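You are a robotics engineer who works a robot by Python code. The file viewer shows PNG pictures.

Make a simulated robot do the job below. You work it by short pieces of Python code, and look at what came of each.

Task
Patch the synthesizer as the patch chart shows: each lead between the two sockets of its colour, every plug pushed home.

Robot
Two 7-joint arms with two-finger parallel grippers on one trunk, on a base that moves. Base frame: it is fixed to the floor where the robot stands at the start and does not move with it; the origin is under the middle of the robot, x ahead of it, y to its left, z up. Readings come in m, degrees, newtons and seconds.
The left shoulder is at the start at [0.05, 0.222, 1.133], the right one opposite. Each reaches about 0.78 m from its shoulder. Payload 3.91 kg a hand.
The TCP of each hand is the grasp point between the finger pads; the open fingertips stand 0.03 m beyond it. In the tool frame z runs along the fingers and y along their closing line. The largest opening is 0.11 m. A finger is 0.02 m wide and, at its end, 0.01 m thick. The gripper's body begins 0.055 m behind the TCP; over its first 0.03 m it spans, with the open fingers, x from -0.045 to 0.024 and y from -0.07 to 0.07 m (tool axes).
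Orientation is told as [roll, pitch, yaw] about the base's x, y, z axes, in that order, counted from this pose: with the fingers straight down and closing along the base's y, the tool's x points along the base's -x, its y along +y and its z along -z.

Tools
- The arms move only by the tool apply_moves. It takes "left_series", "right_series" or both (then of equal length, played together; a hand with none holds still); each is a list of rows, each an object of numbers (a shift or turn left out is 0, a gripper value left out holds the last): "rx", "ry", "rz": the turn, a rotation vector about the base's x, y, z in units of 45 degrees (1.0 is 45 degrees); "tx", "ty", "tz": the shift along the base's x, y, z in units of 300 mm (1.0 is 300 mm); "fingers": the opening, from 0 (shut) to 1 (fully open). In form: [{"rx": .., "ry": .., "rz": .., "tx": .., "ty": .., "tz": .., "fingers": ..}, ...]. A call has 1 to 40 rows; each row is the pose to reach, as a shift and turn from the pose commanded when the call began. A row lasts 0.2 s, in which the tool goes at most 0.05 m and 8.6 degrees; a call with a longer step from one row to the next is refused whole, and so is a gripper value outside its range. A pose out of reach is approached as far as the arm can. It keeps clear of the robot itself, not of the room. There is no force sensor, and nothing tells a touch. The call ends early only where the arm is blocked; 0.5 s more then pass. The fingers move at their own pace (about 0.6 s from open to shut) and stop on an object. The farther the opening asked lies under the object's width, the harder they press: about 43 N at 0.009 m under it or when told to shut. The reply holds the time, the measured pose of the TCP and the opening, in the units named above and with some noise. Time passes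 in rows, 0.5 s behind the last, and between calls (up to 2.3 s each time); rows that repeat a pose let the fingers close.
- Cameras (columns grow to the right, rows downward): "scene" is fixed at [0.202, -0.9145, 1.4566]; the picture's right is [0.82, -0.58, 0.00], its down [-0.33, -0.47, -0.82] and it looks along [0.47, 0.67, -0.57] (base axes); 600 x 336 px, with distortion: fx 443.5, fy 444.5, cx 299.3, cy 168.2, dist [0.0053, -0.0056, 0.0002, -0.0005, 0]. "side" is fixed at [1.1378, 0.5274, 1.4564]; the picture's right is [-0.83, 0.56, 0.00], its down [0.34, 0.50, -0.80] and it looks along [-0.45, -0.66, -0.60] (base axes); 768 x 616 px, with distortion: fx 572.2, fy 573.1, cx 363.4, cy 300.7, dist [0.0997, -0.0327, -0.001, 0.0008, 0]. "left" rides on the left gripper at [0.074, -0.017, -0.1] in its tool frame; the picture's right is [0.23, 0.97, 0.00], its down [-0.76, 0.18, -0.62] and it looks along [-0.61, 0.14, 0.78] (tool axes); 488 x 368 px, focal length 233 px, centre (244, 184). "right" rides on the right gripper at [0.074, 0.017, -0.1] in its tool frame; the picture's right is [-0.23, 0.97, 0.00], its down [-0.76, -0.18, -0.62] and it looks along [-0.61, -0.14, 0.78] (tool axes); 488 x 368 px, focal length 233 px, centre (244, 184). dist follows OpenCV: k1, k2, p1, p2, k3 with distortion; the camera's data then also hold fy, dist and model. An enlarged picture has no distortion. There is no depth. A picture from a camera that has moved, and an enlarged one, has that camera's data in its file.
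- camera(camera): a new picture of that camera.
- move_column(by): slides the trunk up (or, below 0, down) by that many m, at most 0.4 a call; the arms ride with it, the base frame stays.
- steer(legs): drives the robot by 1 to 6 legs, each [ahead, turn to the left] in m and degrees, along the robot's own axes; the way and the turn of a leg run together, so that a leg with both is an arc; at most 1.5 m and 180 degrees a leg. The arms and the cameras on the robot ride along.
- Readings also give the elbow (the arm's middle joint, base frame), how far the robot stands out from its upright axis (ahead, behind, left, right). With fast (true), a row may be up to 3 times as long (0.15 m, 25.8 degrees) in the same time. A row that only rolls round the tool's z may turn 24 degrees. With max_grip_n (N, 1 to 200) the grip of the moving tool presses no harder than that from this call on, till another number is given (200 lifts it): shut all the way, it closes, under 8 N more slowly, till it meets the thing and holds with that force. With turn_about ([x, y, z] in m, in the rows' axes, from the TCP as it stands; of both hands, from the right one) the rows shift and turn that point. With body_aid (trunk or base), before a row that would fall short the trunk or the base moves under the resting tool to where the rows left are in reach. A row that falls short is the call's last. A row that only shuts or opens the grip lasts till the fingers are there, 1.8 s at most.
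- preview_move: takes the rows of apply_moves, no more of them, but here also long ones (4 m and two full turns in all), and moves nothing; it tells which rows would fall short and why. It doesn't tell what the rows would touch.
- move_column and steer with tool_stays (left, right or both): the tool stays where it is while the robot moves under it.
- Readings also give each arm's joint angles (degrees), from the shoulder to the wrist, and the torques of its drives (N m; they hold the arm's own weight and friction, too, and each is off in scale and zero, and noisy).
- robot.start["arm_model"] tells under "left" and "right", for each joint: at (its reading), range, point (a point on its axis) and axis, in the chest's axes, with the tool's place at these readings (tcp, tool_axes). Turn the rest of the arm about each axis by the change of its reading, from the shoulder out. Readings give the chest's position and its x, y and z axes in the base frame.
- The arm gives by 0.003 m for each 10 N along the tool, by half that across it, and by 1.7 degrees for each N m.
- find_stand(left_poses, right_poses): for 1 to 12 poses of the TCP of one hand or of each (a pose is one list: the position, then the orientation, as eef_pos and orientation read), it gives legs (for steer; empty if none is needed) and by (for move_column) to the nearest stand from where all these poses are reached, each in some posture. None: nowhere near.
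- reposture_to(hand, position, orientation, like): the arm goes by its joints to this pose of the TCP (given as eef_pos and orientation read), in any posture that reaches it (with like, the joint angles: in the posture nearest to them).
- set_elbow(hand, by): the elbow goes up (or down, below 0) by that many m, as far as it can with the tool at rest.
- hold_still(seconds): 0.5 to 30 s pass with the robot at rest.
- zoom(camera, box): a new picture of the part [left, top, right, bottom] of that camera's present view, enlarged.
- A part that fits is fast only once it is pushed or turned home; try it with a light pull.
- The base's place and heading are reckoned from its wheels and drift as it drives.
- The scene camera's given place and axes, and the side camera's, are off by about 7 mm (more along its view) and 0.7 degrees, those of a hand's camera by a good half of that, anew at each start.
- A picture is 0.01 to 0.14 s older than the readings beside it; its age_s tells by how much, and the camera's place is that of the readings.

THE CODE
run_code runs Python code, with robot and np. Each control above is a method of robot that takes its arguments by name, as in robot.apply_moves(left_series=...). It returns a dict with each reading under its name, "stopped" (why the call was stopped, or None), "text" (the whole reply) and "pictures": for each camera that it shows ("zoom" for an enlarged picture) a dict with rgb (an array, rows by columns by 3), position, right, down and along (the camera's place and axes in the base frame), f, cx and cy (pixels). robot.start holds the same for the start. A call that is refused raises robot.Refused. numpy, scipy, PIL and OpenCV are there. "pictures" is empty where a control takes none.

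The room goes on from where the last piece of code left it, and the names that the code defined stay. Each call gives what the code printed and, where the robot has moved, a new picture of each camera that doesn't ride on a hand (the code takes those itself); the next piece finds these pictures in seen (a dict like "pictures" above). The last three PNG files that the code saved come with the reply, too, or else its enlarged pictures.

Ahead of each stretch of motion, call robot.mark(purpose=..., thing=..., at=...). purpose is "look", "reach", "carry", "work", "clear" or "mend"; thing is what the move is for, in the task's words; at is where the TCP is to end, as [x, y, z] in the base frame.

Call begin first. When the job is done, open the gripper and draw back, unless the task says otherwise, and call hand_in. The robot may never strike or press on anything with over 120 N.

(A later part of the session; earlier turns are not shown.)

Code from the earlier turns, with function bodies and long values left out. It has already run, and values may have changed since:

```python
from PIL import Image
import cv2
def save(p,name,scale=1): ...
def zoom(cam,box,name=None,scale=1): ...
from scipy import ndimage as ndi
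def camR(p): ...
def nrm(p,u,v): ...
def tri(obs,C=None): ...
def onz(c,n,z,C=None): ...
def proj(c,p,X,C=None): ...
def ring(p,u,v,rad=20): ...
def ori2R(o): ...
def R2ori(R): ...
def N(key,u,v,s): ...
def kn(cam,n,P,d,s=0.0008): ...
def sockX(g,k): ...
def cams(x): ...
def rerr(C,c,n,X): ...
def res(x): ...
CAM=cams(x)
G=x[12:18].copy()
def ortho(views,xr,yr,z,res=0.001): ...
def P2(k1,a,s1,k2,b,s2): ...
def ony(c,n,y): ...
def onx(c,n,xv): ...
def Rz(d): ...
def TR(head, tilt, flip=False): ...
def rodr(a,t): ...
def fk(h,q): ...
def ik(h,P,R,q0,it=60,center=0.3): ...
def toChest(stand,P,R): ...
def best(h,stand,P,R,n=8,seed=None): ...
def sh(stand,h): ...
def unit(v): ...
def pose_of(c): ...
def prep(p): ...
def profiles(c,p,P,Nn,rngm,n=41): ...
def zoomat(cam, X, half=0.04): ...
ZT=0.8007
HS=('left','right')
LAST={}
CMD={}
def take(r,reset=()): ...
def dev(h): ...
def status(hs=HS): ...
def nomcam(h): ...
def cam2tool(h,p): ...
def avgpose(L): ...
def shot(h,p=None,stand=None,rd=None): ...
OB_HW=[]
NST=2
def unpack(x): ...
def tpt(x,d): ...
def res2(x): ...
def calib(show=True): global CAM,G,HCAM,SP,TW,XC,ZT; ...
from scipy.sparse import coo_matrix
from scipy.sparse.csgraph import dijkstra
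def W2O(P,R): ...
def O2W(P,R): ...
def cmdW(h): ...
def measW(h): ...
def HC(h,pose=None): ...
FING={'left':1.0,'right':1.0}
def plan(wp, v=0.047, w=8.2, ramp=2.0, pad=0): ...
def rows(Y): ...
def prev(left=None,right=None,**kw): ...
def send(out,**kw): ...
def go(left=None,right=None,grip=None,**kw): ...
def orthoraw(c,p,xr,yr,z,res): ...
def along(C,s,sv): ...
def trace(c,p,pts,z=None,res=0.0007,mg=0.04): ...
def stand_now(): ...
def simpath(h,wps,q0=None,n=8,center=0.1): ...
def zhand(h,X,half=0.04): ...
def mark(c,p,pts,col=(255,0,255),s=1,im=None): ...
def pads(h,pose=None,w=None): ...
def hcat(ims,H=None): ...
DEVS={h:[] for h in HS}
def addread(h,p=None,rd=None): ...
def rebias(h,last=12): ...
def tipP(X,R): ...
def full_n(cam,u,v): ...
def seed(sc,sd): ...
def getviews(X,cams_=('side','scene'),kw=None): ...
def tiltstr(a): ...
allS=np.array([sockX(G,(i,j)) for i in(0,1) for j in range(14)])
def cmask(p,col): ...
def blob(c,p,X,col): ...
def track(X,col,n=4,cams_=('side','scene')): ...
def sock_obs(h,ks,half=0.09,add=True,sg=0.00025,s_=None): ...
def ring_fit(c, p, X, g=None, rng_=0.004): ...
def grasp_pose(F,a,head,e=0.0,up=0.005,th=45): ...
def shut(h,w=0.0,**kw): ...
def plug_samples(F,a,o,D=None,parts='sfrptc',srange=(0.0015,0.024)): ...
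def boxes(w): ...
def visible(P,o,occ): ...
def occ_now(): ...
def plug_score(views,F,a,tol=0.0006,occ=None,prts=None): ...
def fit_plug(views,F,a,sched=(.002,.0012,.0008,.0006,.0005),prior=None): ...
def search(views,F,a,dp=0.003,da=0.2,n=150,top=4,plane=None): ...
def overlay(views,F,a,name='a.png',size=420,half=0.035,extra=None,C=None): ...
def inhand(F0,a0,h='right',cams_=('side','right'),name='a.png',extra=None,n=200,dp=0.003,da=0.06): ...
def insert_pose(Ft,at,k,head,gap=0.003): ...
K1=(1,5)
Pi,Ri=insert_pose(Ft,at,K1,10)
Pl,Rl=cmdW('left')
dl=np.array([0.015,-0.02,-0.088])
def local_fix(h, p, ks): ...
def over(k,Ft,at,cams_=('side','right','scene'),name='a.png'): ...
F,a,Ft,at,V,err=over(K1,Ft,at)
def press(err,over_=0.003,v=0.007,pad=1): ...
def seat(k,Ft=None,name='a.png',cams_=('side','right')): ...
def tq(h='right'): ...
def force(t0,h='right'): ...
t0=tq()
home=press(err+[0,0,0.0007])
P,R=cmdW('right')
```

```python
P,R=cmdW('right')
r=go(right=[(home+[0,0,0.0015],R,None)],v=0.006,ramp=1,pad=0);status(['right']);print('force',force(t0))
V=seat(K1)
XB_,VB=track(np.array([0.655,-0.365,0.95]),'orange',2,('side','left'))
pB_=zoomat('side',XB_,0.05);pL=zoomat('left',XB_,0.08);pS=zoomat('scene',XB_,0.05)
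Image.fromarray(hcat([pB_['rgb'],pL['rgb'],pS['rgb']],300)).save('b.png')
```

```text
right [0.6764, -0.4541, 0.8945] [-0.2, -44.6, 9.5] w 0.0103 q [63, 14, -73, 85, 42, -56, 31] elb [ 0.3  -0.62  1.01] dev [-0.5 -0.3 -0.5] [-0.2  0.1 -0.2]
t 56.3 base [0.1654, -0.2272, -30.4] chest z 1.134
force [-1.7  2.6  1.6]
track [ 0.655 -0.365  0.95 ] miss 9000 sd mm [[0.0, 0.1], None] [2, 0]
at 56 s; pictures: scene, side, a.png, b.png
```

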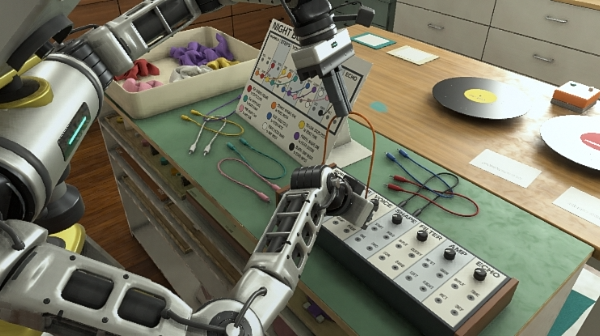

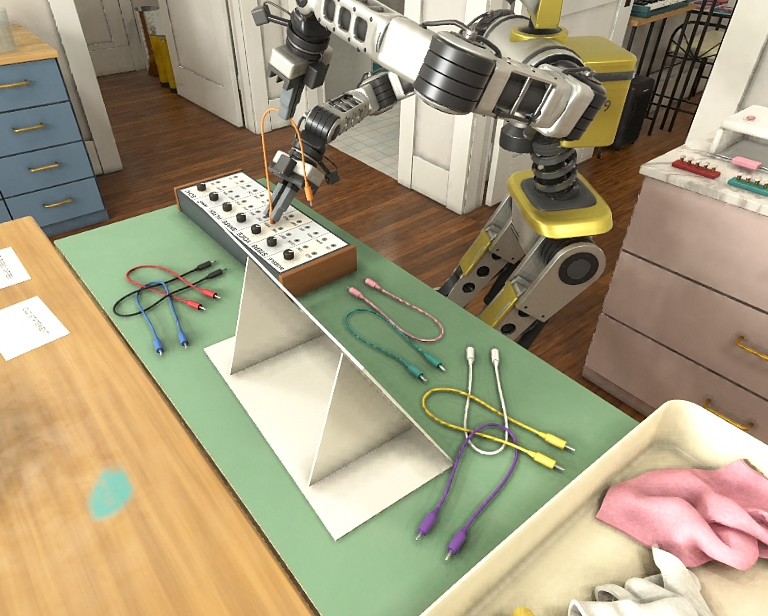

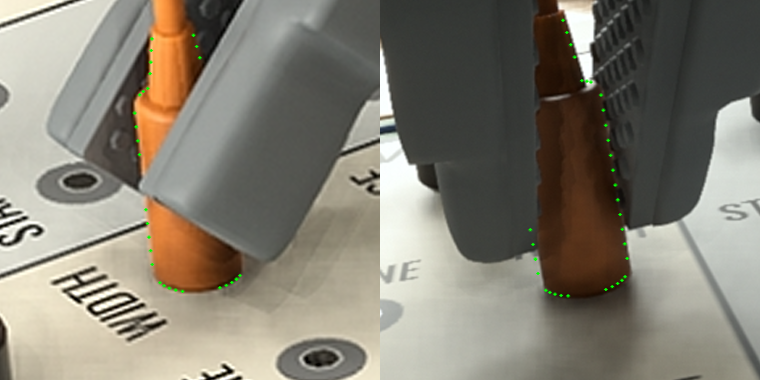

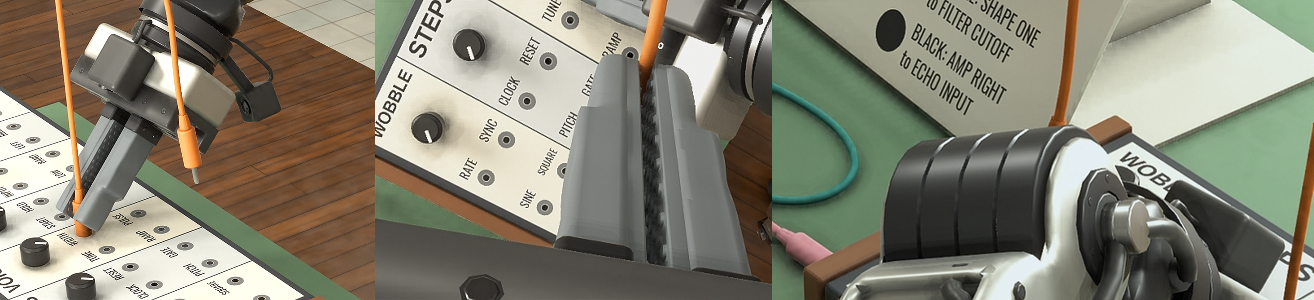

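```python
def release_rows(w=0.021):
    y=np.zeros((1,7));y[0,6]=w/0.11;return y
def go_release(h,w,wp,**kw):
    # open a little, then flow on along the waypoints in the same call
    FING[h]=w/0.11;out=plan(wp,**kw)
    for k in out:
        y=np.zeros((1,7));y[0,6]=FING[k];out[k]=np.r_[y,out[k]]
    assert len(out[h])<=40
    return send(out)
b=blob('side',pB_,XB_,'orange');Xb=onz('side',b,1.040-0.088);print(Xb)
Fb,ab,sc=search([('side',pB_)],Xb+[0,0,-0.013],[0,0,-1],dp=0.001,da=0.1,n=60);print(Fb,tiltstr(ab),sc)
Fb=Xb+[0,0,-0.013]
Pg,Rg,fwd=grasp_pose(Fb,unit([-0.05,0.03,-1]),12)
P,R=cmdW('right');fw=unit(R[:,2]*[1,1,0])
robot.mark(purpose='reach',thing='second plug of the orange lead',at=Pg.tolist())
r=go_release('right',0.021,{'right':[(P-0.025*fw+[0,0,0.015],R,0.022),(P-0.075*fw+[0,0.01,0.045],R,0.03),(Pg-0.04*fwd,Rg,0.036)]},v=0.035);status(['right'])
def hang(X,col,cams_=('side','right'),a0=(0,0,-1),n=2,name='a.png',use_blob=True):
    if use_blob: X,V=track(np.array(X),col,n,cams_)
    else: V=getviews(X,cams_)
    if 'right' in cams_: addread('right',V[list(cams_).index('right')][1])
    a0=unit(a0);F,a,sc=search(V,X+0.0125*a0,a0,dp=0.002,da=0.12,n=150);print('plug',F.round(4),tiltstr(a),'score %.1f'%sc)
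    overlay(V,F,a,name,size=330,half=0.04);return F,a
Fb,ab=hang(Xb,'orange')
```

```text
[ 0.65605223 -0.36170379  0.952     ]
[ 0.65487249 -0.35963447  0.94195413] tilt x -4.8 y 6.7 22.805983326053635
right [0.6032, -0.3721, 0.973] [3.3, -42.4, 9.2] w 0.0358 q [68, 12, -71, 106, 43, -77, 45] elb [ 0.31 -0.62  1.02] dev [ 2.1 -0.6 -1.4] [ 0.1  0.1 -0. ]
t 59.0 base [0.1653, -0.2272, -30.4] chest z 1.1338
track [ 0.6507 -0.3717  0.948 ] miss 0.7 sd mm [[0.0, 0.0], [0.0, 0.0]] [2, 2]
plug [ 0.6491 -0.3698  0.9361] tilt x -4.5 y 7.4 score 23.4
at 59 s; pictures: scene, side, a.png
```

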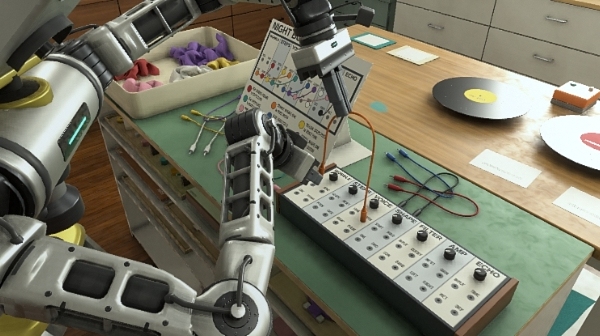

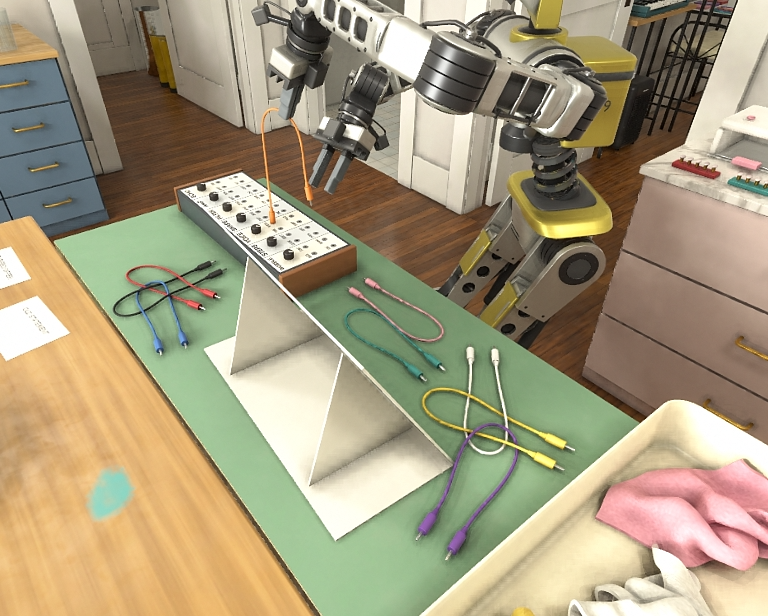

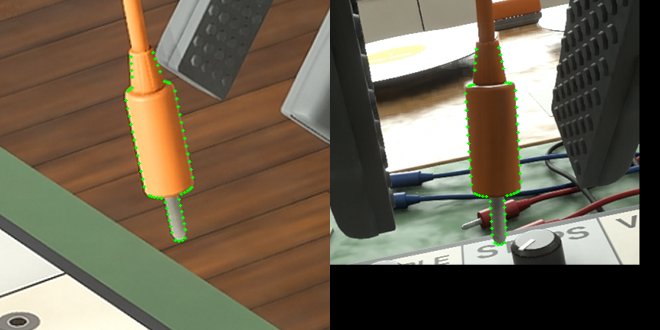

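```python
def grasp(F,a,head,pre=None,v=0.03,e=-0.001,up=0.005,w=0.036):
    Pg,Rg,fwd=grasp_pose(F,a,head,e=e,up=up)
    wp=([(Pg-pre*fwd+[0,0,0.2*pre],Rg,w)] if pre else [])+[(Pg,Rg,w)]
    Y=plan({'right':wp},v=v)['right'];y=Y[-1].copy();y[6]=0
    send({'right':np.r_[Y,[y]]});status(['right'])
grasp(Fb,ab,12)
F,a,Ft,at,V=inhand(Fb,ab)
```

```text
right [0.6337, -0.3745, 0.9694] [11.3, -41.7, 3.7] w 0.0106 q [67, 10, -68, 97, 48, -71, 40] elb [ 0.32 -0.62  1.02] dev [-1.3  0.1 -0.1] [ 0.3 -0.1  0.1]
t 60.5 base [0.1653, -0.2272, -30.4] chest z 1.1338
plug [ 0.6492 -0.3698  0.9363] tilt x -4.7 y 7.4 score 21.8 in tool [13.7  0.  32.8] ay 0.000 pitch 45.2
at 61 s; pictures: scene, side, a.png
```

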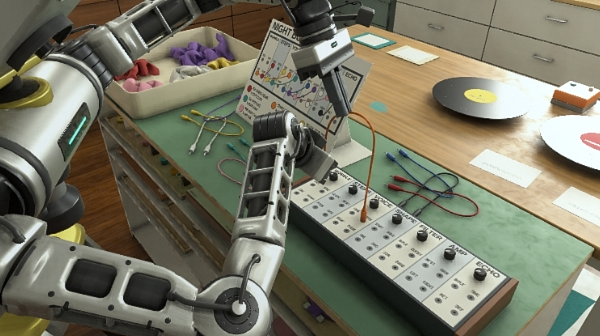

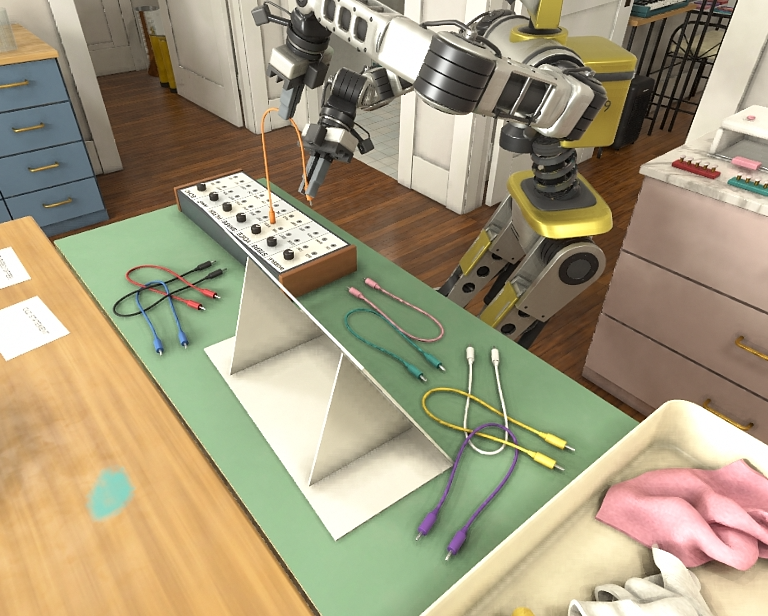

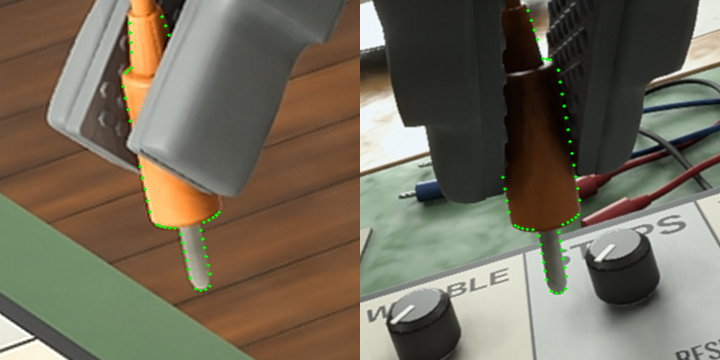

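```python
def carry(k,Ft,at,head,Htip,Rl=None,gap=0.003,lift=0.025,v=0.025,via=None):
    Pi,Ri=insert_pose(Ft,at,k,head,gap);Pl,Rl0=cmdW('left');Rl=Rl0 if Rl is None else Rl;Pl1=tipP(Htip,Rl)
    P0,_=cmdW('right');zr=Pi[2]+lift
    R_=[(Pi+[0,0,lift],Ri,None),(Pi,Ri,None)];L_=[(Pl1+[0,0,min(lift,max(0,Pl[2]-Pl1[2]))],Rl,None),(Pl1,Rl,None)]
    if via is not None: R_=[(np.array(via[0]),Ri,None)]+R_;L_=[(np.array(via[1]),Rl,None)]+L_
    go(right=R_,left=L_,v=v,ramp=2.5);status()
K2=(0,0)
robot.mark(purpose='carry',thing='orange plug to WOBBLE SINE',at=insert_pose(Ft,at,K2,15)[0].tolist())
carry(K2,Ft,at,15,[0.68,-0.34,0.99])
F,a,Ft,at,V,err=over(K2,Ft,at,cams_=('side','right'))
```

```text
left [0.6719, -0.3286, 1.0132] [0.2, 24.7, 111.6] w 0.0026 q [106, 52, -100, 108, -87, 66, 19] elb [0.6  0.03 1.19] dev [-0.5 -1.5 -2.2] [ 0.2  0.3 -0. ]
right [0.6233, -0.305, 0.91] [0.2, -45.2, 14.6] w 0.0106 q [63, 2, -80, 97, 32, -68, 47] elb [ 0.33 -0.57  1.  ] dev [-0.2  0.8 -0.4] [0.1 0.1 0.2]
t 62.5 base [0.1653, -0.2272, -30.4] chest z 1.1319
plug [ 0.6396 -0.3045  0.8773] tilt x 0.1 y 0.0 score 22.6 in tool [13.9  0.1 32.9] ay 0.000 pitch 45.2
tip - socket mm [-0.03  0.04  2.77]
hand-cam socket offsets [(0, 1), (1, 1)] [[1.5, 0.5], [1.5, 0.5]]
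at 63 s; pictures: scene, side, a.png
```

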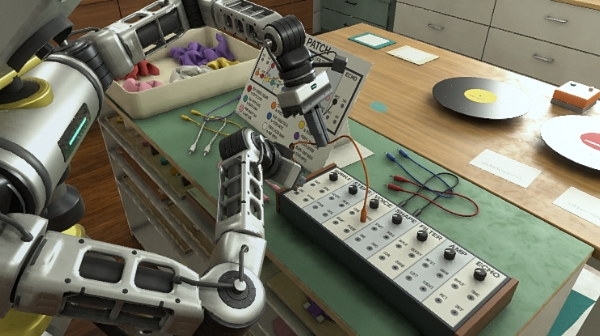

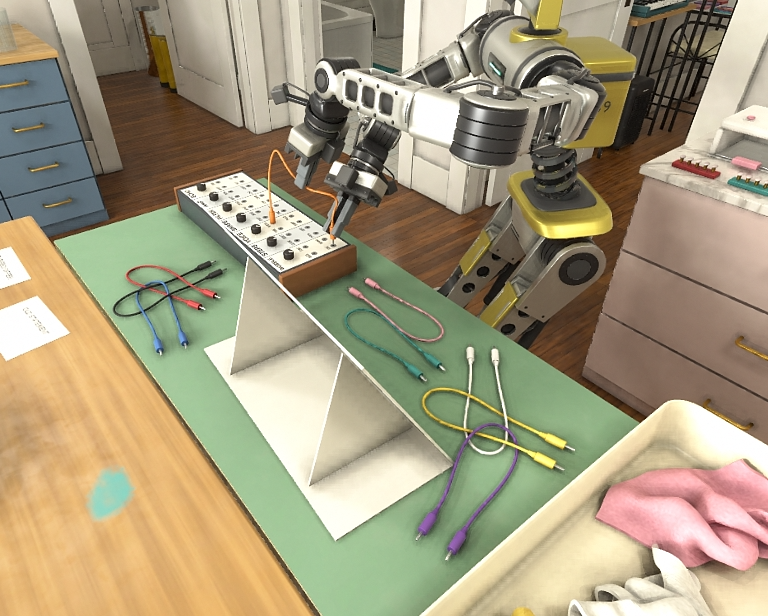

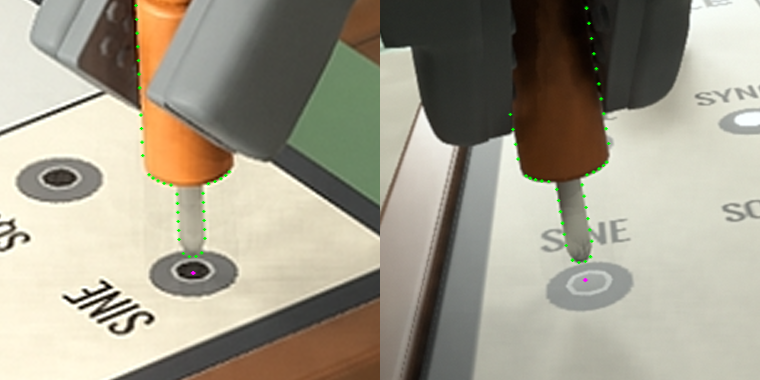

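```python
def push(k,err,over_=0.006,pull=0.002,dz=0.0005):
    t0=tq();P,R=cmdW('right');fw=unit(R[:,2]*[1,1,0]);c=np.array([-err[0],-err[1],0]);gap=err[2]+dz;home=P+c+[0,0,-(gap+0.014)]
    deep=home+[0,0,-over_]+0.001*fw
    pts=[P+c+[0,0,-0.2*gap],P+c+[0,0,-gap-0.001],home+[0,0,0.007],home+[0,0,0.001],(home+deep)/2,deep,deep,deep]
    Y=np.array([np.r_[W2O(q,R)[0]-CMD['right'][0],0,0,0,0] for q in pts]);send({'right':Y})
    print('pressed dev',dev('right')[0],'force',force(t0));a=overlay([('side',zoomat('side',sockX(G,k)+[0,0,0.008]),dict(parts='sfrc'))],sockX(G,k),np.array([0,0,-1.]),None,size=380,half=0.025,C=sockX(G,k)+[0,0,0.012])
    Y=np.array([np.r_[W2O(q,R)[0]-CMD['right'][0],0,0,0,0] for q in(home-[0,0,0.001],home+[0,0,pull])]);send({'right':Y})
    print('pulled dev',dev('right')[0],'force',force(t0),'w',LAST['right_width'])
    seat(k);Image.fromarray(np.hstack([a,np.array(Image.open('a.png'))])).save('a.png');return home
robot.mark(purpose='work',thing='orange plug in WOBBLE SINE',at=(cmdW('right')[0]-[0,0,0.017]).tolist())
home=push(K2,err+[0.0001,0.0002,0])
```

```text
pressed dev [-0.8 -0.1  6.3] force [ 0.9  0.6 -9.1]
pulled dev [ 0.7  0.2 -1.2] force [-2.5 -0.   8.7] w 0.0106
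at 66 s; pictures: scene, side, a.png
```

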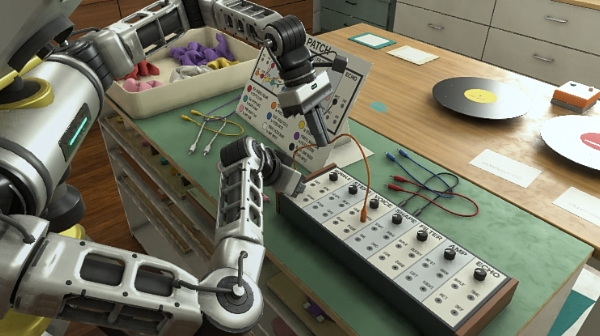

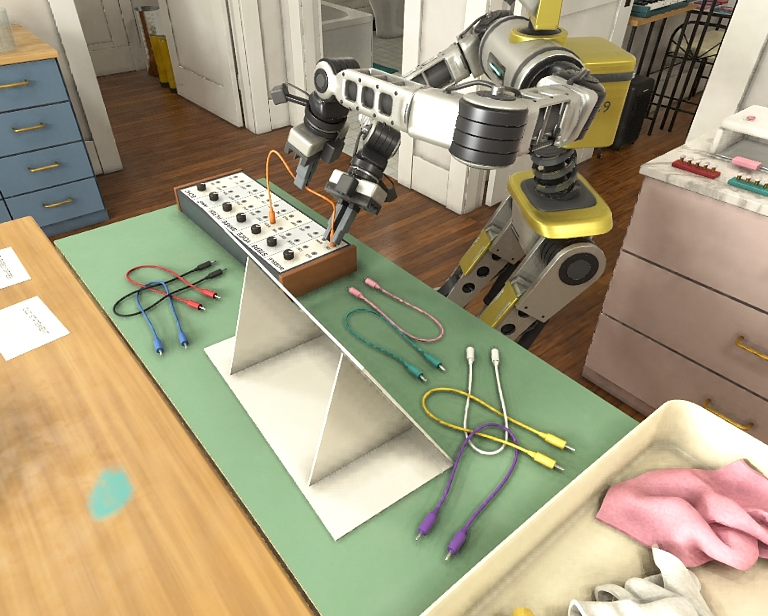

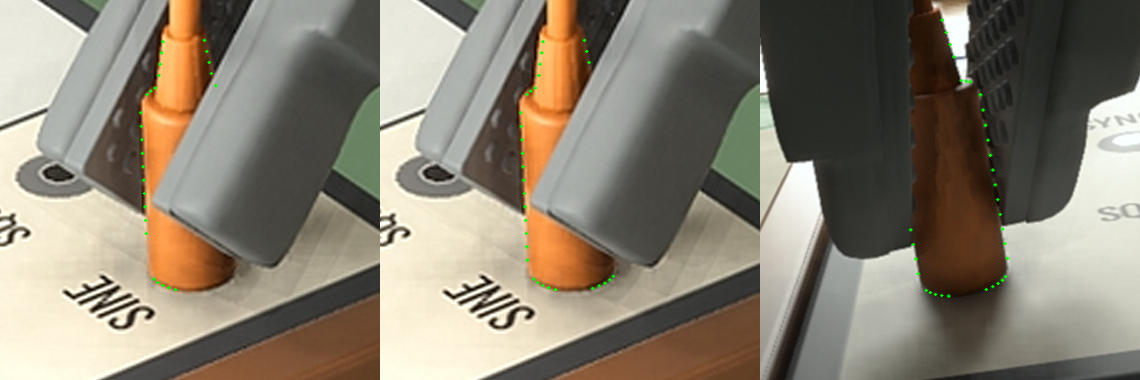

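```python
P,R=cmdW('right');fw=unit(R[:,2]*[1,1,0]);Pl,Rl=cmdW('left')
Rw=TR(10,45);Pw=np.array([0.56,-0.47,0.985])
H1=tipP([0.705,-0.338,0.98],Rl);H2=tipP([0.725,-0.335,0.962],Rl)
robot.mark(purpose='clear',thing='orange lead',at=Pw.tolist())
FING['right']=0.021/0.11
o=plan({'right':[(P-0.025*fw+[0,0,0.015],R,0.022),(P-0.07*fw+[0,-0.01,0.045],R,0.03)],'left':[(H1,Rl,0),(H2,Rl,0)]},v=0.03)
for h in o: y=np.zeros((1,7));y[0,6]=FING[h];o[h]=np.r_[y,o[h]]
send(o)
r=go_release('left',0.026,{'left':[(H2-0.04*Rl[:,2],Rl,0.026),(H2+[0.0,-0.0,0.12],TR(-62,30,1),0.026)],'right':[((P+Pw)/2+[-0.03,0,0.02],Rw,0.036),(Pw,Rw,0.036)]},v=0.04);status()
pA=zoomat('side',[0.85,-0.39,0.84],0.16);pS=zoomat('scene',[0.8,-0.39,0.87],0.14)
Image.fromarray(hcat([pA['rgb'],pS['rgb']],500)).save('a.png')
```

```text
left [0.7167, -0.323, 1.1072] [0.2, 29.9, 117.8] w 0.0254 q [113, 51, -95, 98, -82, 72, 16] elb [0.6  0.03 1.21] dev [-0.7 -0.6 -0.2] [0.  0.2 0.1]
right [0.5565, -0.4675, 0.9862] [0.1, -45.0, 9.6] w 0.0361 q [66, 32, -67, 120, 48, -73, 41] elb [ 0.23 -0.69  1.04] dev [ 0.8 -0.3  1.1] [0.1 0.  0.1]
t 70.6 base [0.1653, -0.2272, -30.4] chest z 1.1354
at 71 s; pictures: scene, side, a.png
```

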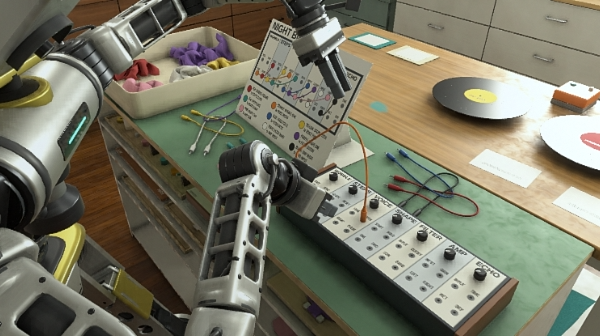

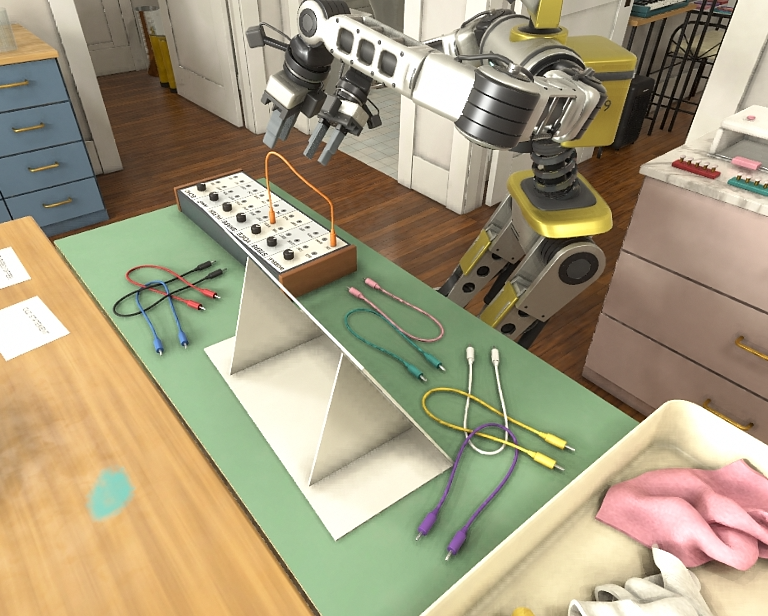

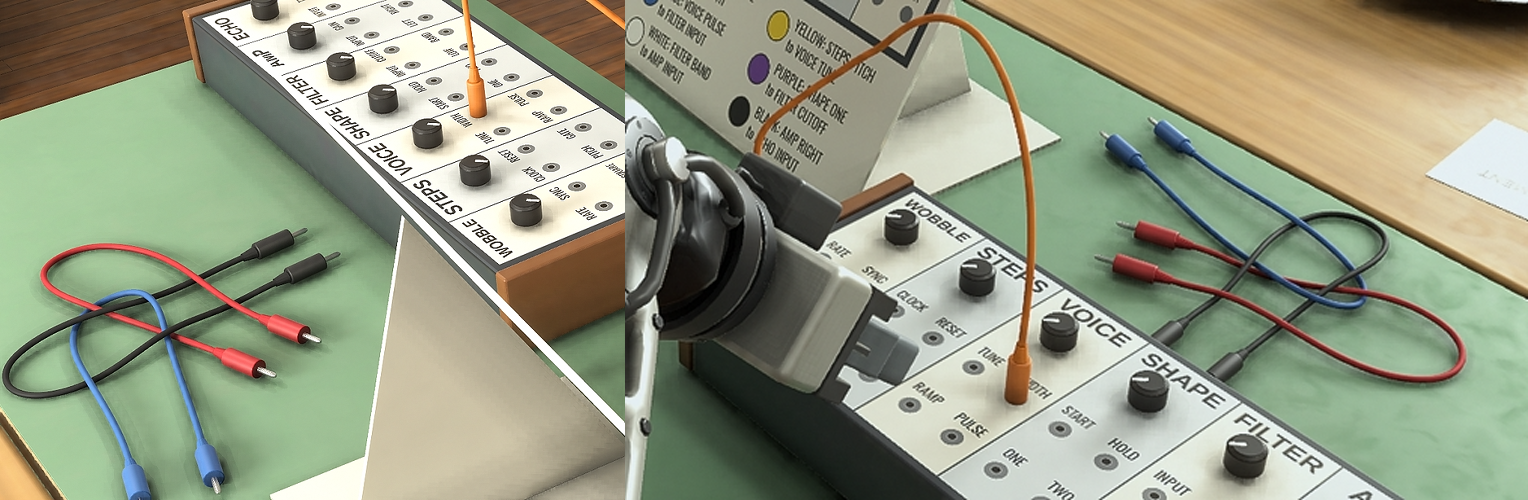

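```python
pA=zoomat('side',[0.94,-0.40,0.80],0.11)
C,s,im=trace('side',pA,[(0.893,-0.386),(0.915,-0.48),(0.965,-0.536),(0.985,-0.485),(0.95,-0.41),(0.928,-0.368)],mg=0.075);Image.fromarray(im).resize((im.shape[1]*2,im.shape[0]*2)).save('a.png');print(s[-1])
for sv in(.09,.10,.11,.12,.13,.14,.15):print(sv,*along(C,s,sv))
ps=zoomat('scene',[0.94,-0.46,0.80],0.07)
for sv in(.1,.12,.14):
    X,_=along(C,s,sv)
    # height check from the second camera
    best_=[]
    for z in np.arange(0.802,0.816,0.0005):
        Y=CAM['side'][0]+(X-CAM['side'][0])*(z-CAM['side'][0][2])/(X[2]-CAM['side'][0][2]);u=proj('scene',ps,Y)
        if cmask(ps,'red')[int(u[1]),int(u[0])]:best_.append(z)
    print(sv,np.round(best_,4))
```

```text
0.37028762175571095
0.09 [ 0.9149099  -0.46934106  0.80288598] -84.83286967911894
0.1 [ 0.91734455 -0.4790361   0.80288598] -73.31532293415478
0.11 [ 0.92063623 -0.48847413  0.80288598] -68.6996689257617
0.12 [ 0.92459437 -0.49765446  0.80288598] -63.697187394571195
0.13 [ 0.92951629 -0.50635386  0.80288598] -57.174454062389124
0.14 [ 0.93543235 -0.51440617  0.80288598] -49.63041435977866
0.15 [ 0.94244356 -0.52152197  0.80288598] -40.395212462650534
0.1 [0.803  0.8035 0.804  0.8045 0.805  0.8055]
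0.12 [0.802  0.8025 0.803 ]
0.14 []
at 71 s; pictures: a.png
```

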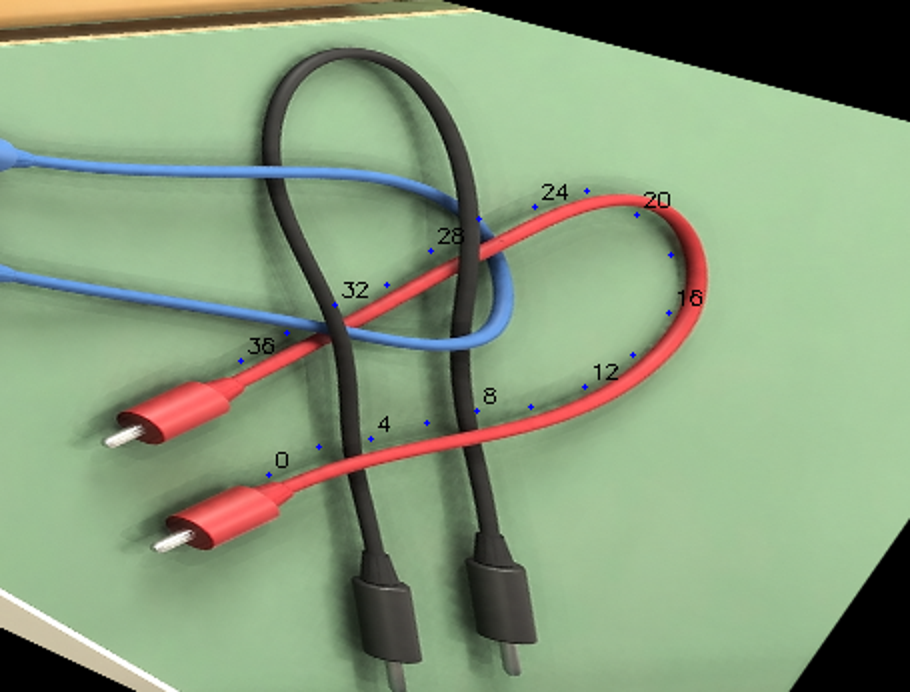

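```python
def trace(c,p,pts,col,z=None,res=0.0007,mg=0.05):
    z=z or ZT+0.002;pts=np.array(pts);xr=(pts[:,0].min()-mg,pts[:,0].max()+mg);yr=(pts[:,1].min()-mg,pts[:,1].max()+mg)
    im,X=orthoraw(c,p,xr,yr,z,res);m,_=orthoraw(c,{**p,'rgb':cmask(p,col).astype(np.uint8)*255},xr,yr,z,res);H,Wd=m.shape
    dt=ndi.distance_transform_edt(m>127);cost=np.where(dt>0,1/np.clip(dt,1,4)**2,12.0)
    ij=[]
    for q in pts:
        d2=((X[...,:2]-q)**2).sum(2)+(dt<1.5)*0.015**2;ij.append(np.unravel_index(d2.argmin(),(H,Wd)))
    idx=np.arange(H*Wd).reshape(H,Wd);I=[];J=[];V=[]
    for di,dj in((0,1),(1,0),(1,1),(1,-1)):
        a=idx[:H-di,max(0,-dj):Wd-max(0,dj)].ravel();b=a+di*Wd+dj;I+=[a];J+=[b];V+=[(cost.ravel()[a]+cost.ravel()[b])*np.hypot(di,dj)]
    Gm=coo_matrix((np.concatenate(V),(np.concatenate(I),np.concatenate(J))),(H*Wd,H*Wd)).tocsr();L=[]
    for a,b in zip(ij[:-1],ij[1:]):
        d,pr=dijkstra(Gm,directed=False,indices=idx[b],return_predecessors=True);k=idx[a]
        while k>=0:L.append(k);k=pr[k]
    C=ndi.gaussian_filter1d(X.reshape(-1,3)[L],5,axis=0,mode='nearest');s=np.r_[0,np.cumsum(np.linalg.norm(np.diff(C,axis=0),axis=1))]
    for sv in np.arange(0,s[-1],0.02):
        k=np.searchsorted(s,sv);u,v=(X[0,0,1]-C[k,1])/res,(X[0,0,0]-C[k,0])/res;cv2.circle(im,(int(u),int(v)),1,(0,255,255),-1)
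        if round(sv*100)%4==0: cv2.putText(im,'%d'%round(sv*100),(int(u)+3,int(v)-4),0,.35,(0,0,0),1)
    return C,s,im
def lift3(X,c2,p2,col,c1='side',zr=(0.799,0.822)):
    o=pose_of(c1)[0];m=cmask(p2,col);zs=np.arange(*zr,0.0002);Y=o+(X-o)*((zs-o[2])/(X[2]-o[2]))[:,None];u=proj(c2,p2,Y).astype(int)
    ok=(u[:,0]>=0)&(u[:,1]>=0)&(u[:,0]<m.shape[1])&(u[:,1]<m.shape[0]);hit=np.zeros(len(zs),bool);hit[ok]=m[u[ok,1],u[ok,0]]
    return Y[hit].mean(0) if hit.any() else None
C,s,im=trace('side',pA,[(0.889,-0.39),(0.91,-0.48),(0.965,-0.54),(0.98,-0.485),(0.945,-0.41),(0.924,-0.372)],'red');print(s[-1])
Image.fromarray(im).save('a.png')
for sv in(.09,.10,.11,.12,.13,.14,.15):X,hd=along(C,s,sv);print(sv,X.round(4),round(hd),np.round(lift3(X,'scene',ps,'red'),4))
X,hd=along(C,s,.125)
for stand in[(0.22,-0.30,-30,1.133),(0.23,-0.28,-30,1.133),(0.21,-0.31,-35,1.133),(0.24,-0.30,-30,1.133)]:
  for P,R in((tipP([0.927,-0.503,0.804],TR(-60,35,1)),TR(-60,35,1)),(tipP([0.945,-0.45,0.81],TR(-55,35,1)),TR(-55,35,1)),(tipP([0.96,-0.40,0.81],TR(0,42,1)),TR(0,42,1))):
    q,e,mg,pts=ik('left',*toChest(stand,P,R),[80,30,-90,50,-90,50,0],center=0.05);print(stand,P.round(2),q.round(),round(e,4),'elbow',(Rz(stand[2])@pts[3]+[stand[0],stand[1],stand[3]]).round(2),'wrist',(P-.19*R[:,2]).round(2))
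```

```text
0.36808503030976275
0.09 [ 0.9117 -0.4783  0.8029] -74 [ 0.9134 -0.4709  0.8077]
0.1 [ 0.915  -0.4878  0.8029] -69 [ 0.9161 -0.4828  0.8061]
0.11 [ 0.9187 -0.497   0.8029] -65 [ 0.9194 -0.4937  0.805 ]
0.12 [ 0.9233 -0.5059  0.8029] -60 [ 0.9236 -0.5043  0.8039]
0.13 [ 0.9288 -0.5143  0.8029] -53 [ 0.9289 -0.5139  0.8031]
0.14 [ 0.9353 -0.5219  0.8029] -47 [ 0.9352 -0.5222  0.8027]
0.15 [ 0.9424 -0.5289  0.8029] -40 [ 0.9424 -0.5293  0.8026]
(0.22, -0.3, -30, 1.133) [ 0.92 -0.49  0.83] [ 73.  17. -84.  30. -86.  44. -23.] 0.0 elbow [ 0.65 -0.22  1.05] wrist [ 0.86 -0.39  0.98]
(0.22, -0.3, -30, 1.133) [ 0.94 -0.44  0.83] [ 73.  27. -85.  41. -89.  43. -15.] 0.0 elbow [ 0.66 -0.16  1.06] wrist [ 0.87 -0.35  0.99]
(0.22, -0.3, -30, 1.133) [ 0.94 -0.4   0.83] [  79.   25. -105.   54. -132.   55.   83.] 0.0 elbow [ 0.66 -0.18  1.08] wrist [ 0.81 -0.4   0.97]
(0.23, -0.28, -30, 1.133) [ 0.92 -0.49  0.83] [ 73.  14. -84.  29. -87.  43. -21.] 0.0 elbow [ 0.65 -0.21  1.05] wrist [ 0.86 -0.39  0.98]
(0.23, -0.28, -30, 1.133) [ 0.94 -0.44  0.83] [ 74.  25. -86.  42. -91.  42. -11.] 0.0 elbow [ 0.67 -0.15  1.06] wrist [ 0.87 -0.35  0.99]
(0.23, -0.28, -30, 1.133) [ 0.94 -0.4   0.83] [  80.   22. -106.   53. -132.   56.   85.] 0.0 elbow [ 0.67 -0.17  1.08] wrist [ 0.81 -0.4   0.97]
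(0.21, -0.31, -35, 1.133) [ 0.92 -0.49  0.83] [ 72.  29. -84.  42. -88.  43. -18.] 0.0 elbow [ 0.66 -0.2   1.05] wrist [ 0.86 -0.39  0.98]
(0.21, -0.31, -35, 1.133) [ 0.94 -0.44  0.83] [ 72.  37. -85.  49. -90.  42. -12.] 0.0 elbow [ 0.67 -0.16  1.06] wrist [ 0.87 -0.35  0.99]
(0.21, -0.31, -35, 1.133) [ 0.94 -0.4   0.83] [  79.   35. -104.   61. -134.   55.   85.] 0.0 elbow [ 0.67 -0.17  1.08] wrist [ 0.81 -0.4   0.97]
(0.24, -0.3, -30, 1.133) [ 0.92 -0.49  0.83] [ 73.  22. -87.  43. -92.  42. -12.] 0.0 elbow [ 0.68 -0.19  1.05] wrist [ 0.86 -0.39  0.98]
(0.24, -0.3, -30, 1.133) [ 0.94 -0.44  0.83] [ 74.  31. -88.  52. -94.  42.  -5.] 0.0 elbow [ 0.68 -0.14  1.06] wrist [ 0.87 -0.35  0.99]
(0.24, -0.3, -30, 1.133) [ 0.94 -0.4   0.83] [  80.   27. -105.   62. -135.   58.   88.] 0.0 elbow [ 0.69 -0.16  1.08] wrist [ 0.81 -0.4   0.97]
at 71 s; pictures: a.png
```

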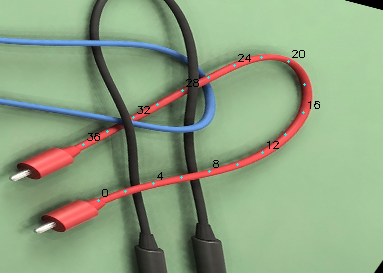

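```python
Xr=np.array([0.9262,-0.509,0.8035]);hdr=-57
robot.mark(purpose='reach',thing='red lead',at=Xr.tolist())
b0=np.array(LAST['robot x, y, heading']);c0={h:[c.copy() for c in CMD[h]] for h in HS}
for h in HS: print(h,rebias(h))
c0={h:[c.copy() for c in CMD[h]] for h in HS};ch0=np.array(LAST['chest position'])
r=take(robot.steer(legs=[[0.085,-3]]),HS);status()
NST+=1;STAND=NST-1;TW.append(TW[-1])
for h in HS: DEVS[h]=[np.zeros(6)]
pr=robot.camera(camera='right')['pictures']['right'];pl=robot.camera(camera='left')['pictures']['left'];addread('right',pr);addread('left',pl)
def socks_cal(h,groups,p0,half=0.07):
    s_=shot(h,p0);cnt=0
    for ks in groups:
        p,got=sock_obs(h,ks,half)
        for k,n in got: OB_HW.append((s_,n,k,0.0003));cnt+=1
    print(h,'sockets seen',cnt)
GR=[[(i,j) for i in(0,1) for j in range(a,b)] for a,b in((0,5),(5,10),(10,14))]
socks_cal('right',GR,pr);socks_cal('left',GR[:2],pl)
calib()
Image.fromarray(hcat([mark(HC('right'),pr,allS,s=.6),mark(HC('left'),pl,allS,s=.6)])).save('a.png')
```

```text
left [ 0.  0.  0. -0.  0.  0.]
right [ 0.4  0.3 -0.4  1.   1.5 -0.2]
STOPPED: stopped in leg 1: the robot was blocked (the scanner: something stands in the base's way); the commanded pose is now the measured one
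left [0.7721, -0.3816, 1.1069] [0.3, 29.9, 115.3] w 0.0254 q [113, 51, -95, 98, -82, 72, 16] elb [ 0.67 -0.02  1.21] dev [0. 0. 0.] [0. 0. 0.]
right [0.6038, -0.521, 0.986] [0.1, -44.9, 7.2] w 0.0361 q [66, 32, -67, 120, 48, -73, 41] elb [ 0.27 -0.73  1.04] dev [0. 0. 0.] [0. 0. 0.]
t 75.1 base [0.2269, -0.2639, -33.0] chest z 1.1353
right sockets seen 19
left sockets seen 10
rms 0.43 max 3.2 G [ 0.6398 -0.3047  0.8604  0.0707  0.0304  0.0459] ZT 0.8007 sdz 0.0004 pad [-0.15  0.85]
handcams [-0.2 -3.5 -4.5  5.2 -1.5  1.5 -9.6 -0.   3.9 -2.4 -0.5  1.1] sd [0.3 0.3 0.4 1.7 1.7 1.6 0.4 0.4 0.4 1.7 2.2 1.5]
stands [ 0.7 -7.3 -0.1  7.6  2.4 -7.5  0.   5.9] sd [0.9 1.4 0.3 2.3 1.3 1.8 0.3 2.6]
last shots [ 0.2  0.2  0.2 -0.5 -0.2 -0.1 -0.2 -0.2 -0.2 -0.   0.2  0.1]
at 75 s; pictures: scene, side, a.png
```

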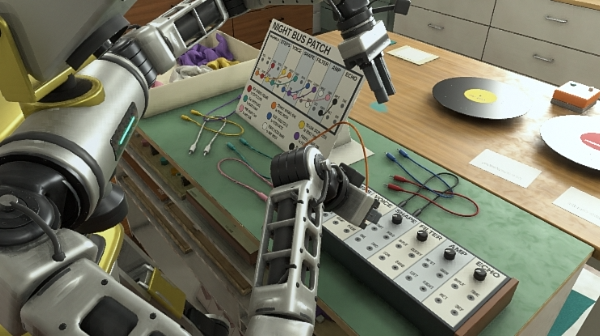

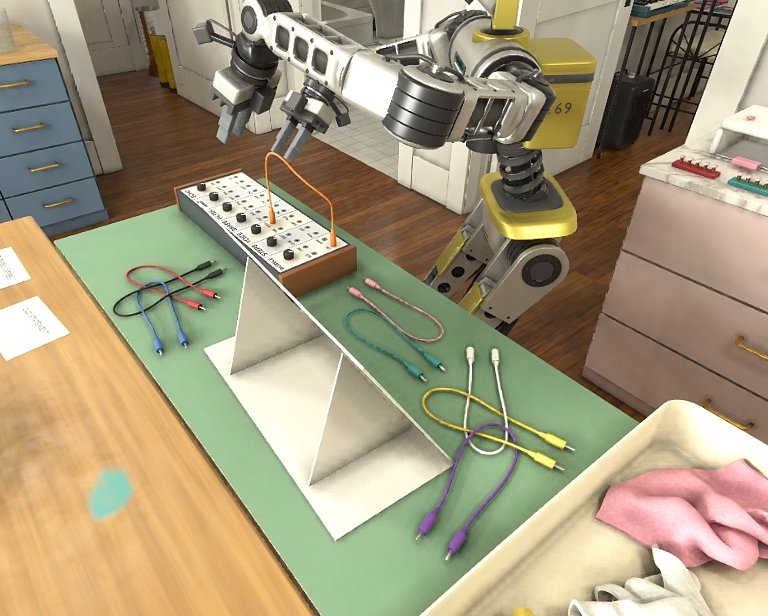

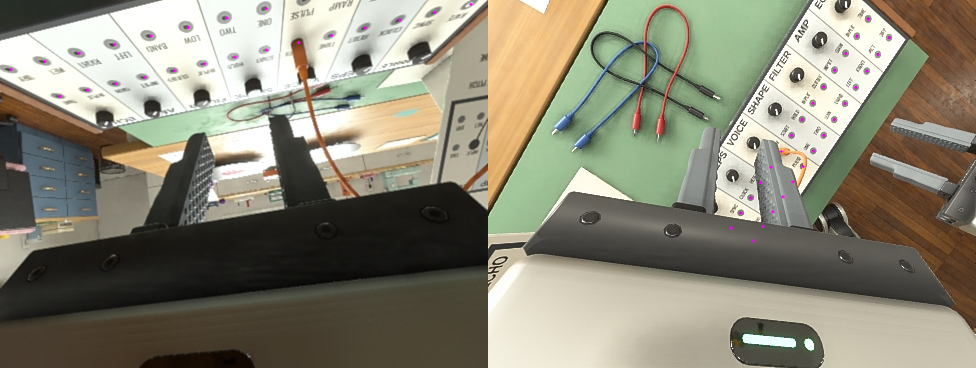

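```python
for h in HS: print(h,rebias(h))
def pick_pose(X,hd,tilt,flip=True,clear=0.0003):
    R=TR(hd,tilt,flip)
    if tilt<1: c=np.array([0,0,0.03])
    else: c=np.array([(-1 if flip else 1)*0.0097,0,0.03])
    zlow=max(ZT+clear,X[2]-0.006)
    return np.array([X[0],X[1],zlow])-R@c,R
Xr=np.array([0.9214,-0.499,0.8045]);Pp,Rp=pick_pose(Xr,-60,32)
wp=[(Pp+[-0.025,0.03,0.12],Rp,0.024),(Pp+[-0.004,0.006,0.02],Rp,0.022)]
simpath('left',[(a,b) for a,b,c in wp]+[(Pp,Rp)])
robot.mark(purpose='reach',thing='red lead',at=Pp.tolist())
r=go(left=wp);status(['left'])
def lookpick(X,pts=None,cams_=('left','side','scene')):
    ims=[]
    for c in cams_:
        p=zoomat(c,X+[0,0,0.005],0.04);cc=c if c in CAM else HC(c)
        if c=='left':addread('left',p)
        ims.append(mark(cc,p,[X],(0,255,255),im=mark(cc,p,pads('left'))))
    Image.fromarray(hcat(ims,330)).save('a.png')
lookpick(Xr)
```

```text
left [-0.  -0.2  0.5  0.  -0.1  0.3]
right [-0.   0.6 -0.1 -0.  -0.1 -0.3]
   [ 0.893 -0.462  0.952] [88, 32, -91, 62, -92, 56, 3] margin 45 err 0.0 elbow [ 0.69 -0.13  1.13]
   [ 0.914 -0.486  0.852] [76, 20, -86, 38, -92, 48, -11] margin 36 err 0.0 elbow [ 0.67 -0.19  1.07]
   [ 0.918 -0.492  0.832] [74, 15, -83, 29, -91, 47, -18] margin 27 err 0.0 elbow [ 0.66 -0.21  1.06]
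left [0.9093, -0.4832, 0.8528] [-0.1, 31.8, 119.5] w 0.0226 q [79, 20, -94, 39, -84, 46, -11] elb [ 0.67 -0.19  1.07] dev [1.  1.  1.2] [ 0.2  0.  -0.1]
t 77.4 base [0.2269, -0.2639, -33.0] chest z 1.1353
at 77 s; pictures: scene, side, a.png
```

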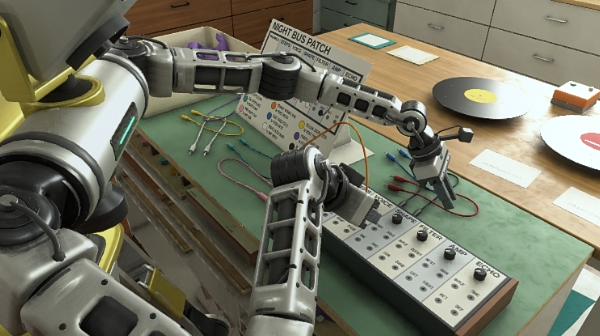

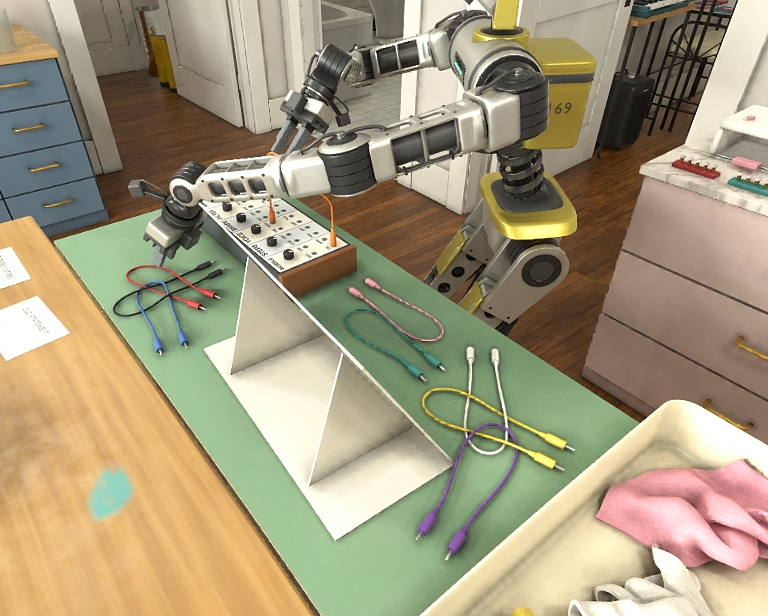

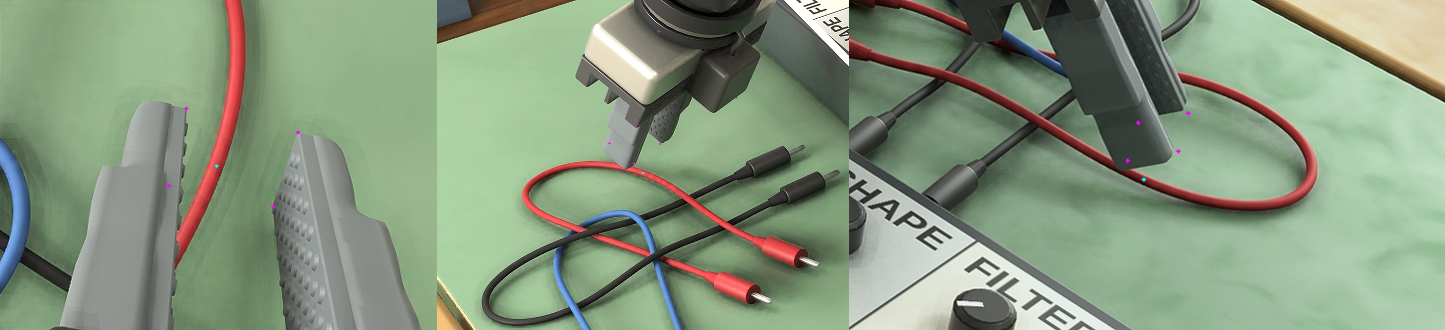

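```python
def pinch(Pp,Rp,w=0.022,dz=0.0):
    Y=plan({'left':[(Pp+[0,0,dz],Rp,w)]},v=0.02)['left'];y=Y[-1].copy();y[6]=0
    send({'left':np.r_[Y,[y]]});status(['left'])
pinch(Pp,Rp,dz=-0.0008)
assert 0.0015<LAST['left_width']<0.005
Ra=TR(-60,38,1);Rb=TR(-58,42,1)
wp=[(tipP([0.915,-0.51,0.85],Ra),Ra,0),(tipP([0.895,-0.55,0.96],Rb),Rb,0)]
simpath('left',[(a,b) for a,b,c in wp])
robot.mark(purpose='carry',thing='red lead',at=wp[-1][0].tolist())
r=go(left=wp,v=0.025);status(['left'])
def two(X,h1=0.16,h2=0.14,H=480,name='a.png'):
    a=zoomat('side',X,h1);b=zoomat('scene',X,h2);Image.fromarray(hcat([a['rgb'],b['rgb']],H)).save(name);return a,b
two([0.92,-0.45,0.86])
```

```text
left [0.9113, -0.4893, 0.8312] [0.0, 31.9, 119.5] w 0.002 q [76, 15, -92, 29, -82, 45, -18] elb [ 0.66 -0.21  1.07] dev [-1.   0.9  0.4] [ 0.1  0.  -0.2]
t 78.9 base [0.2269, -0.2639, -33.0] chest z 1.1353
   [ 0.906 -0.495  0.872] [78, 25, -89, 49, -94, 42, -4] margin 31 err 0.0 elbow [ 0.68 -0.16  1.08]
   [ 0.885 -0.534  0.981] [87, 25, -87, 58, -101, 49, 11] margin 48 err 0.0 elbow [ 0.68 -0.17  1.12]
left [0.8793, -0.5313, 0.9813] [-0.2, 42.0, 121.5] w 0.0019 q [93, 25, -99, 59, -92, 44, 12] elb [ 0.68 -0.16  1.14] dev [-0.3  0.5  0.5] [ 0.1 -0.1 -0. ]
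t 81.1 base [0.2269, -0.2639, -33.0] chest z 1.1332
at 81 s; pictures: scene, side, a.png
```

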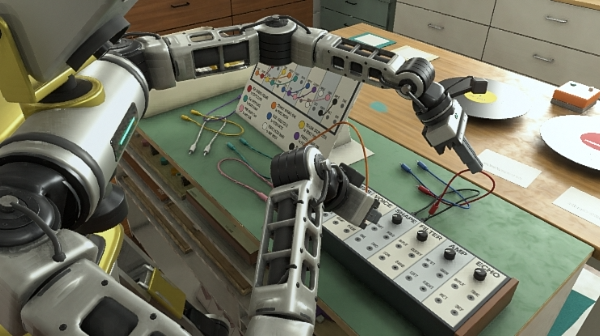

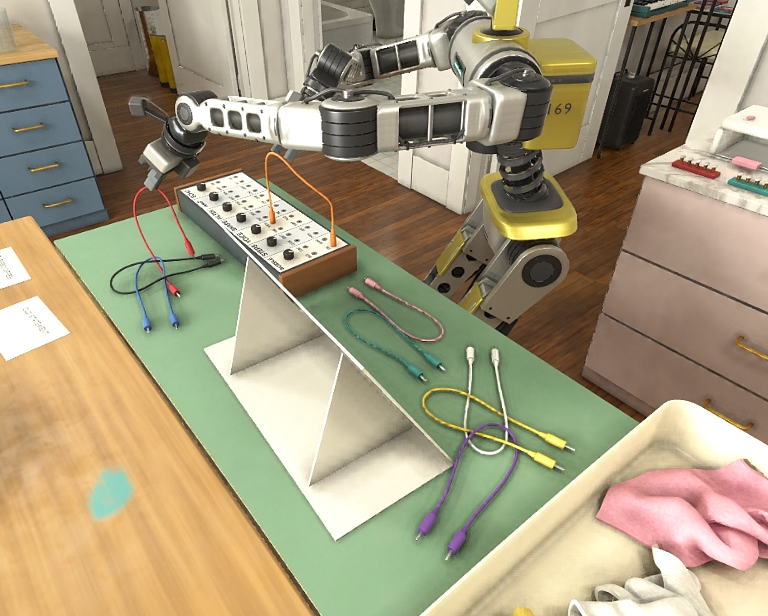

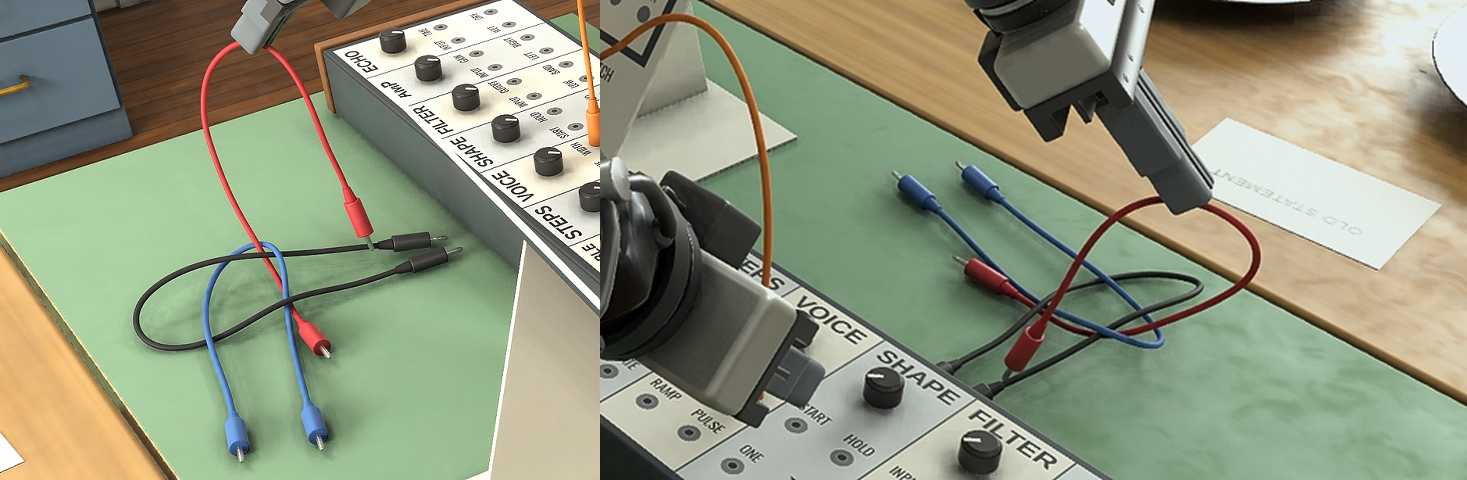

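```python
wp=[(tipP([0.89,-0.52,1.11],Rb),Rb,0)]
r=go(left=wp,v=0.022);status(['left'])
two([0.92,-0.45,0.90],0.2,0.16)
```

```text
left [0.8744, -0.5031, 1.1301] [-0.2, 42.2, 121.5] w 0.0019 q [106, 28, -93, 60, -86, 60, 9] elb [ 0.67 -0.15  1.21] dev [-0.4 -1.3 -0.7] [-0.1 -0.2 -0. ]
t 83.4 base [0.2269, -0.2639, -33.0] chest z 1.1332
at 85 s; pictures: scene, side, a.png
```

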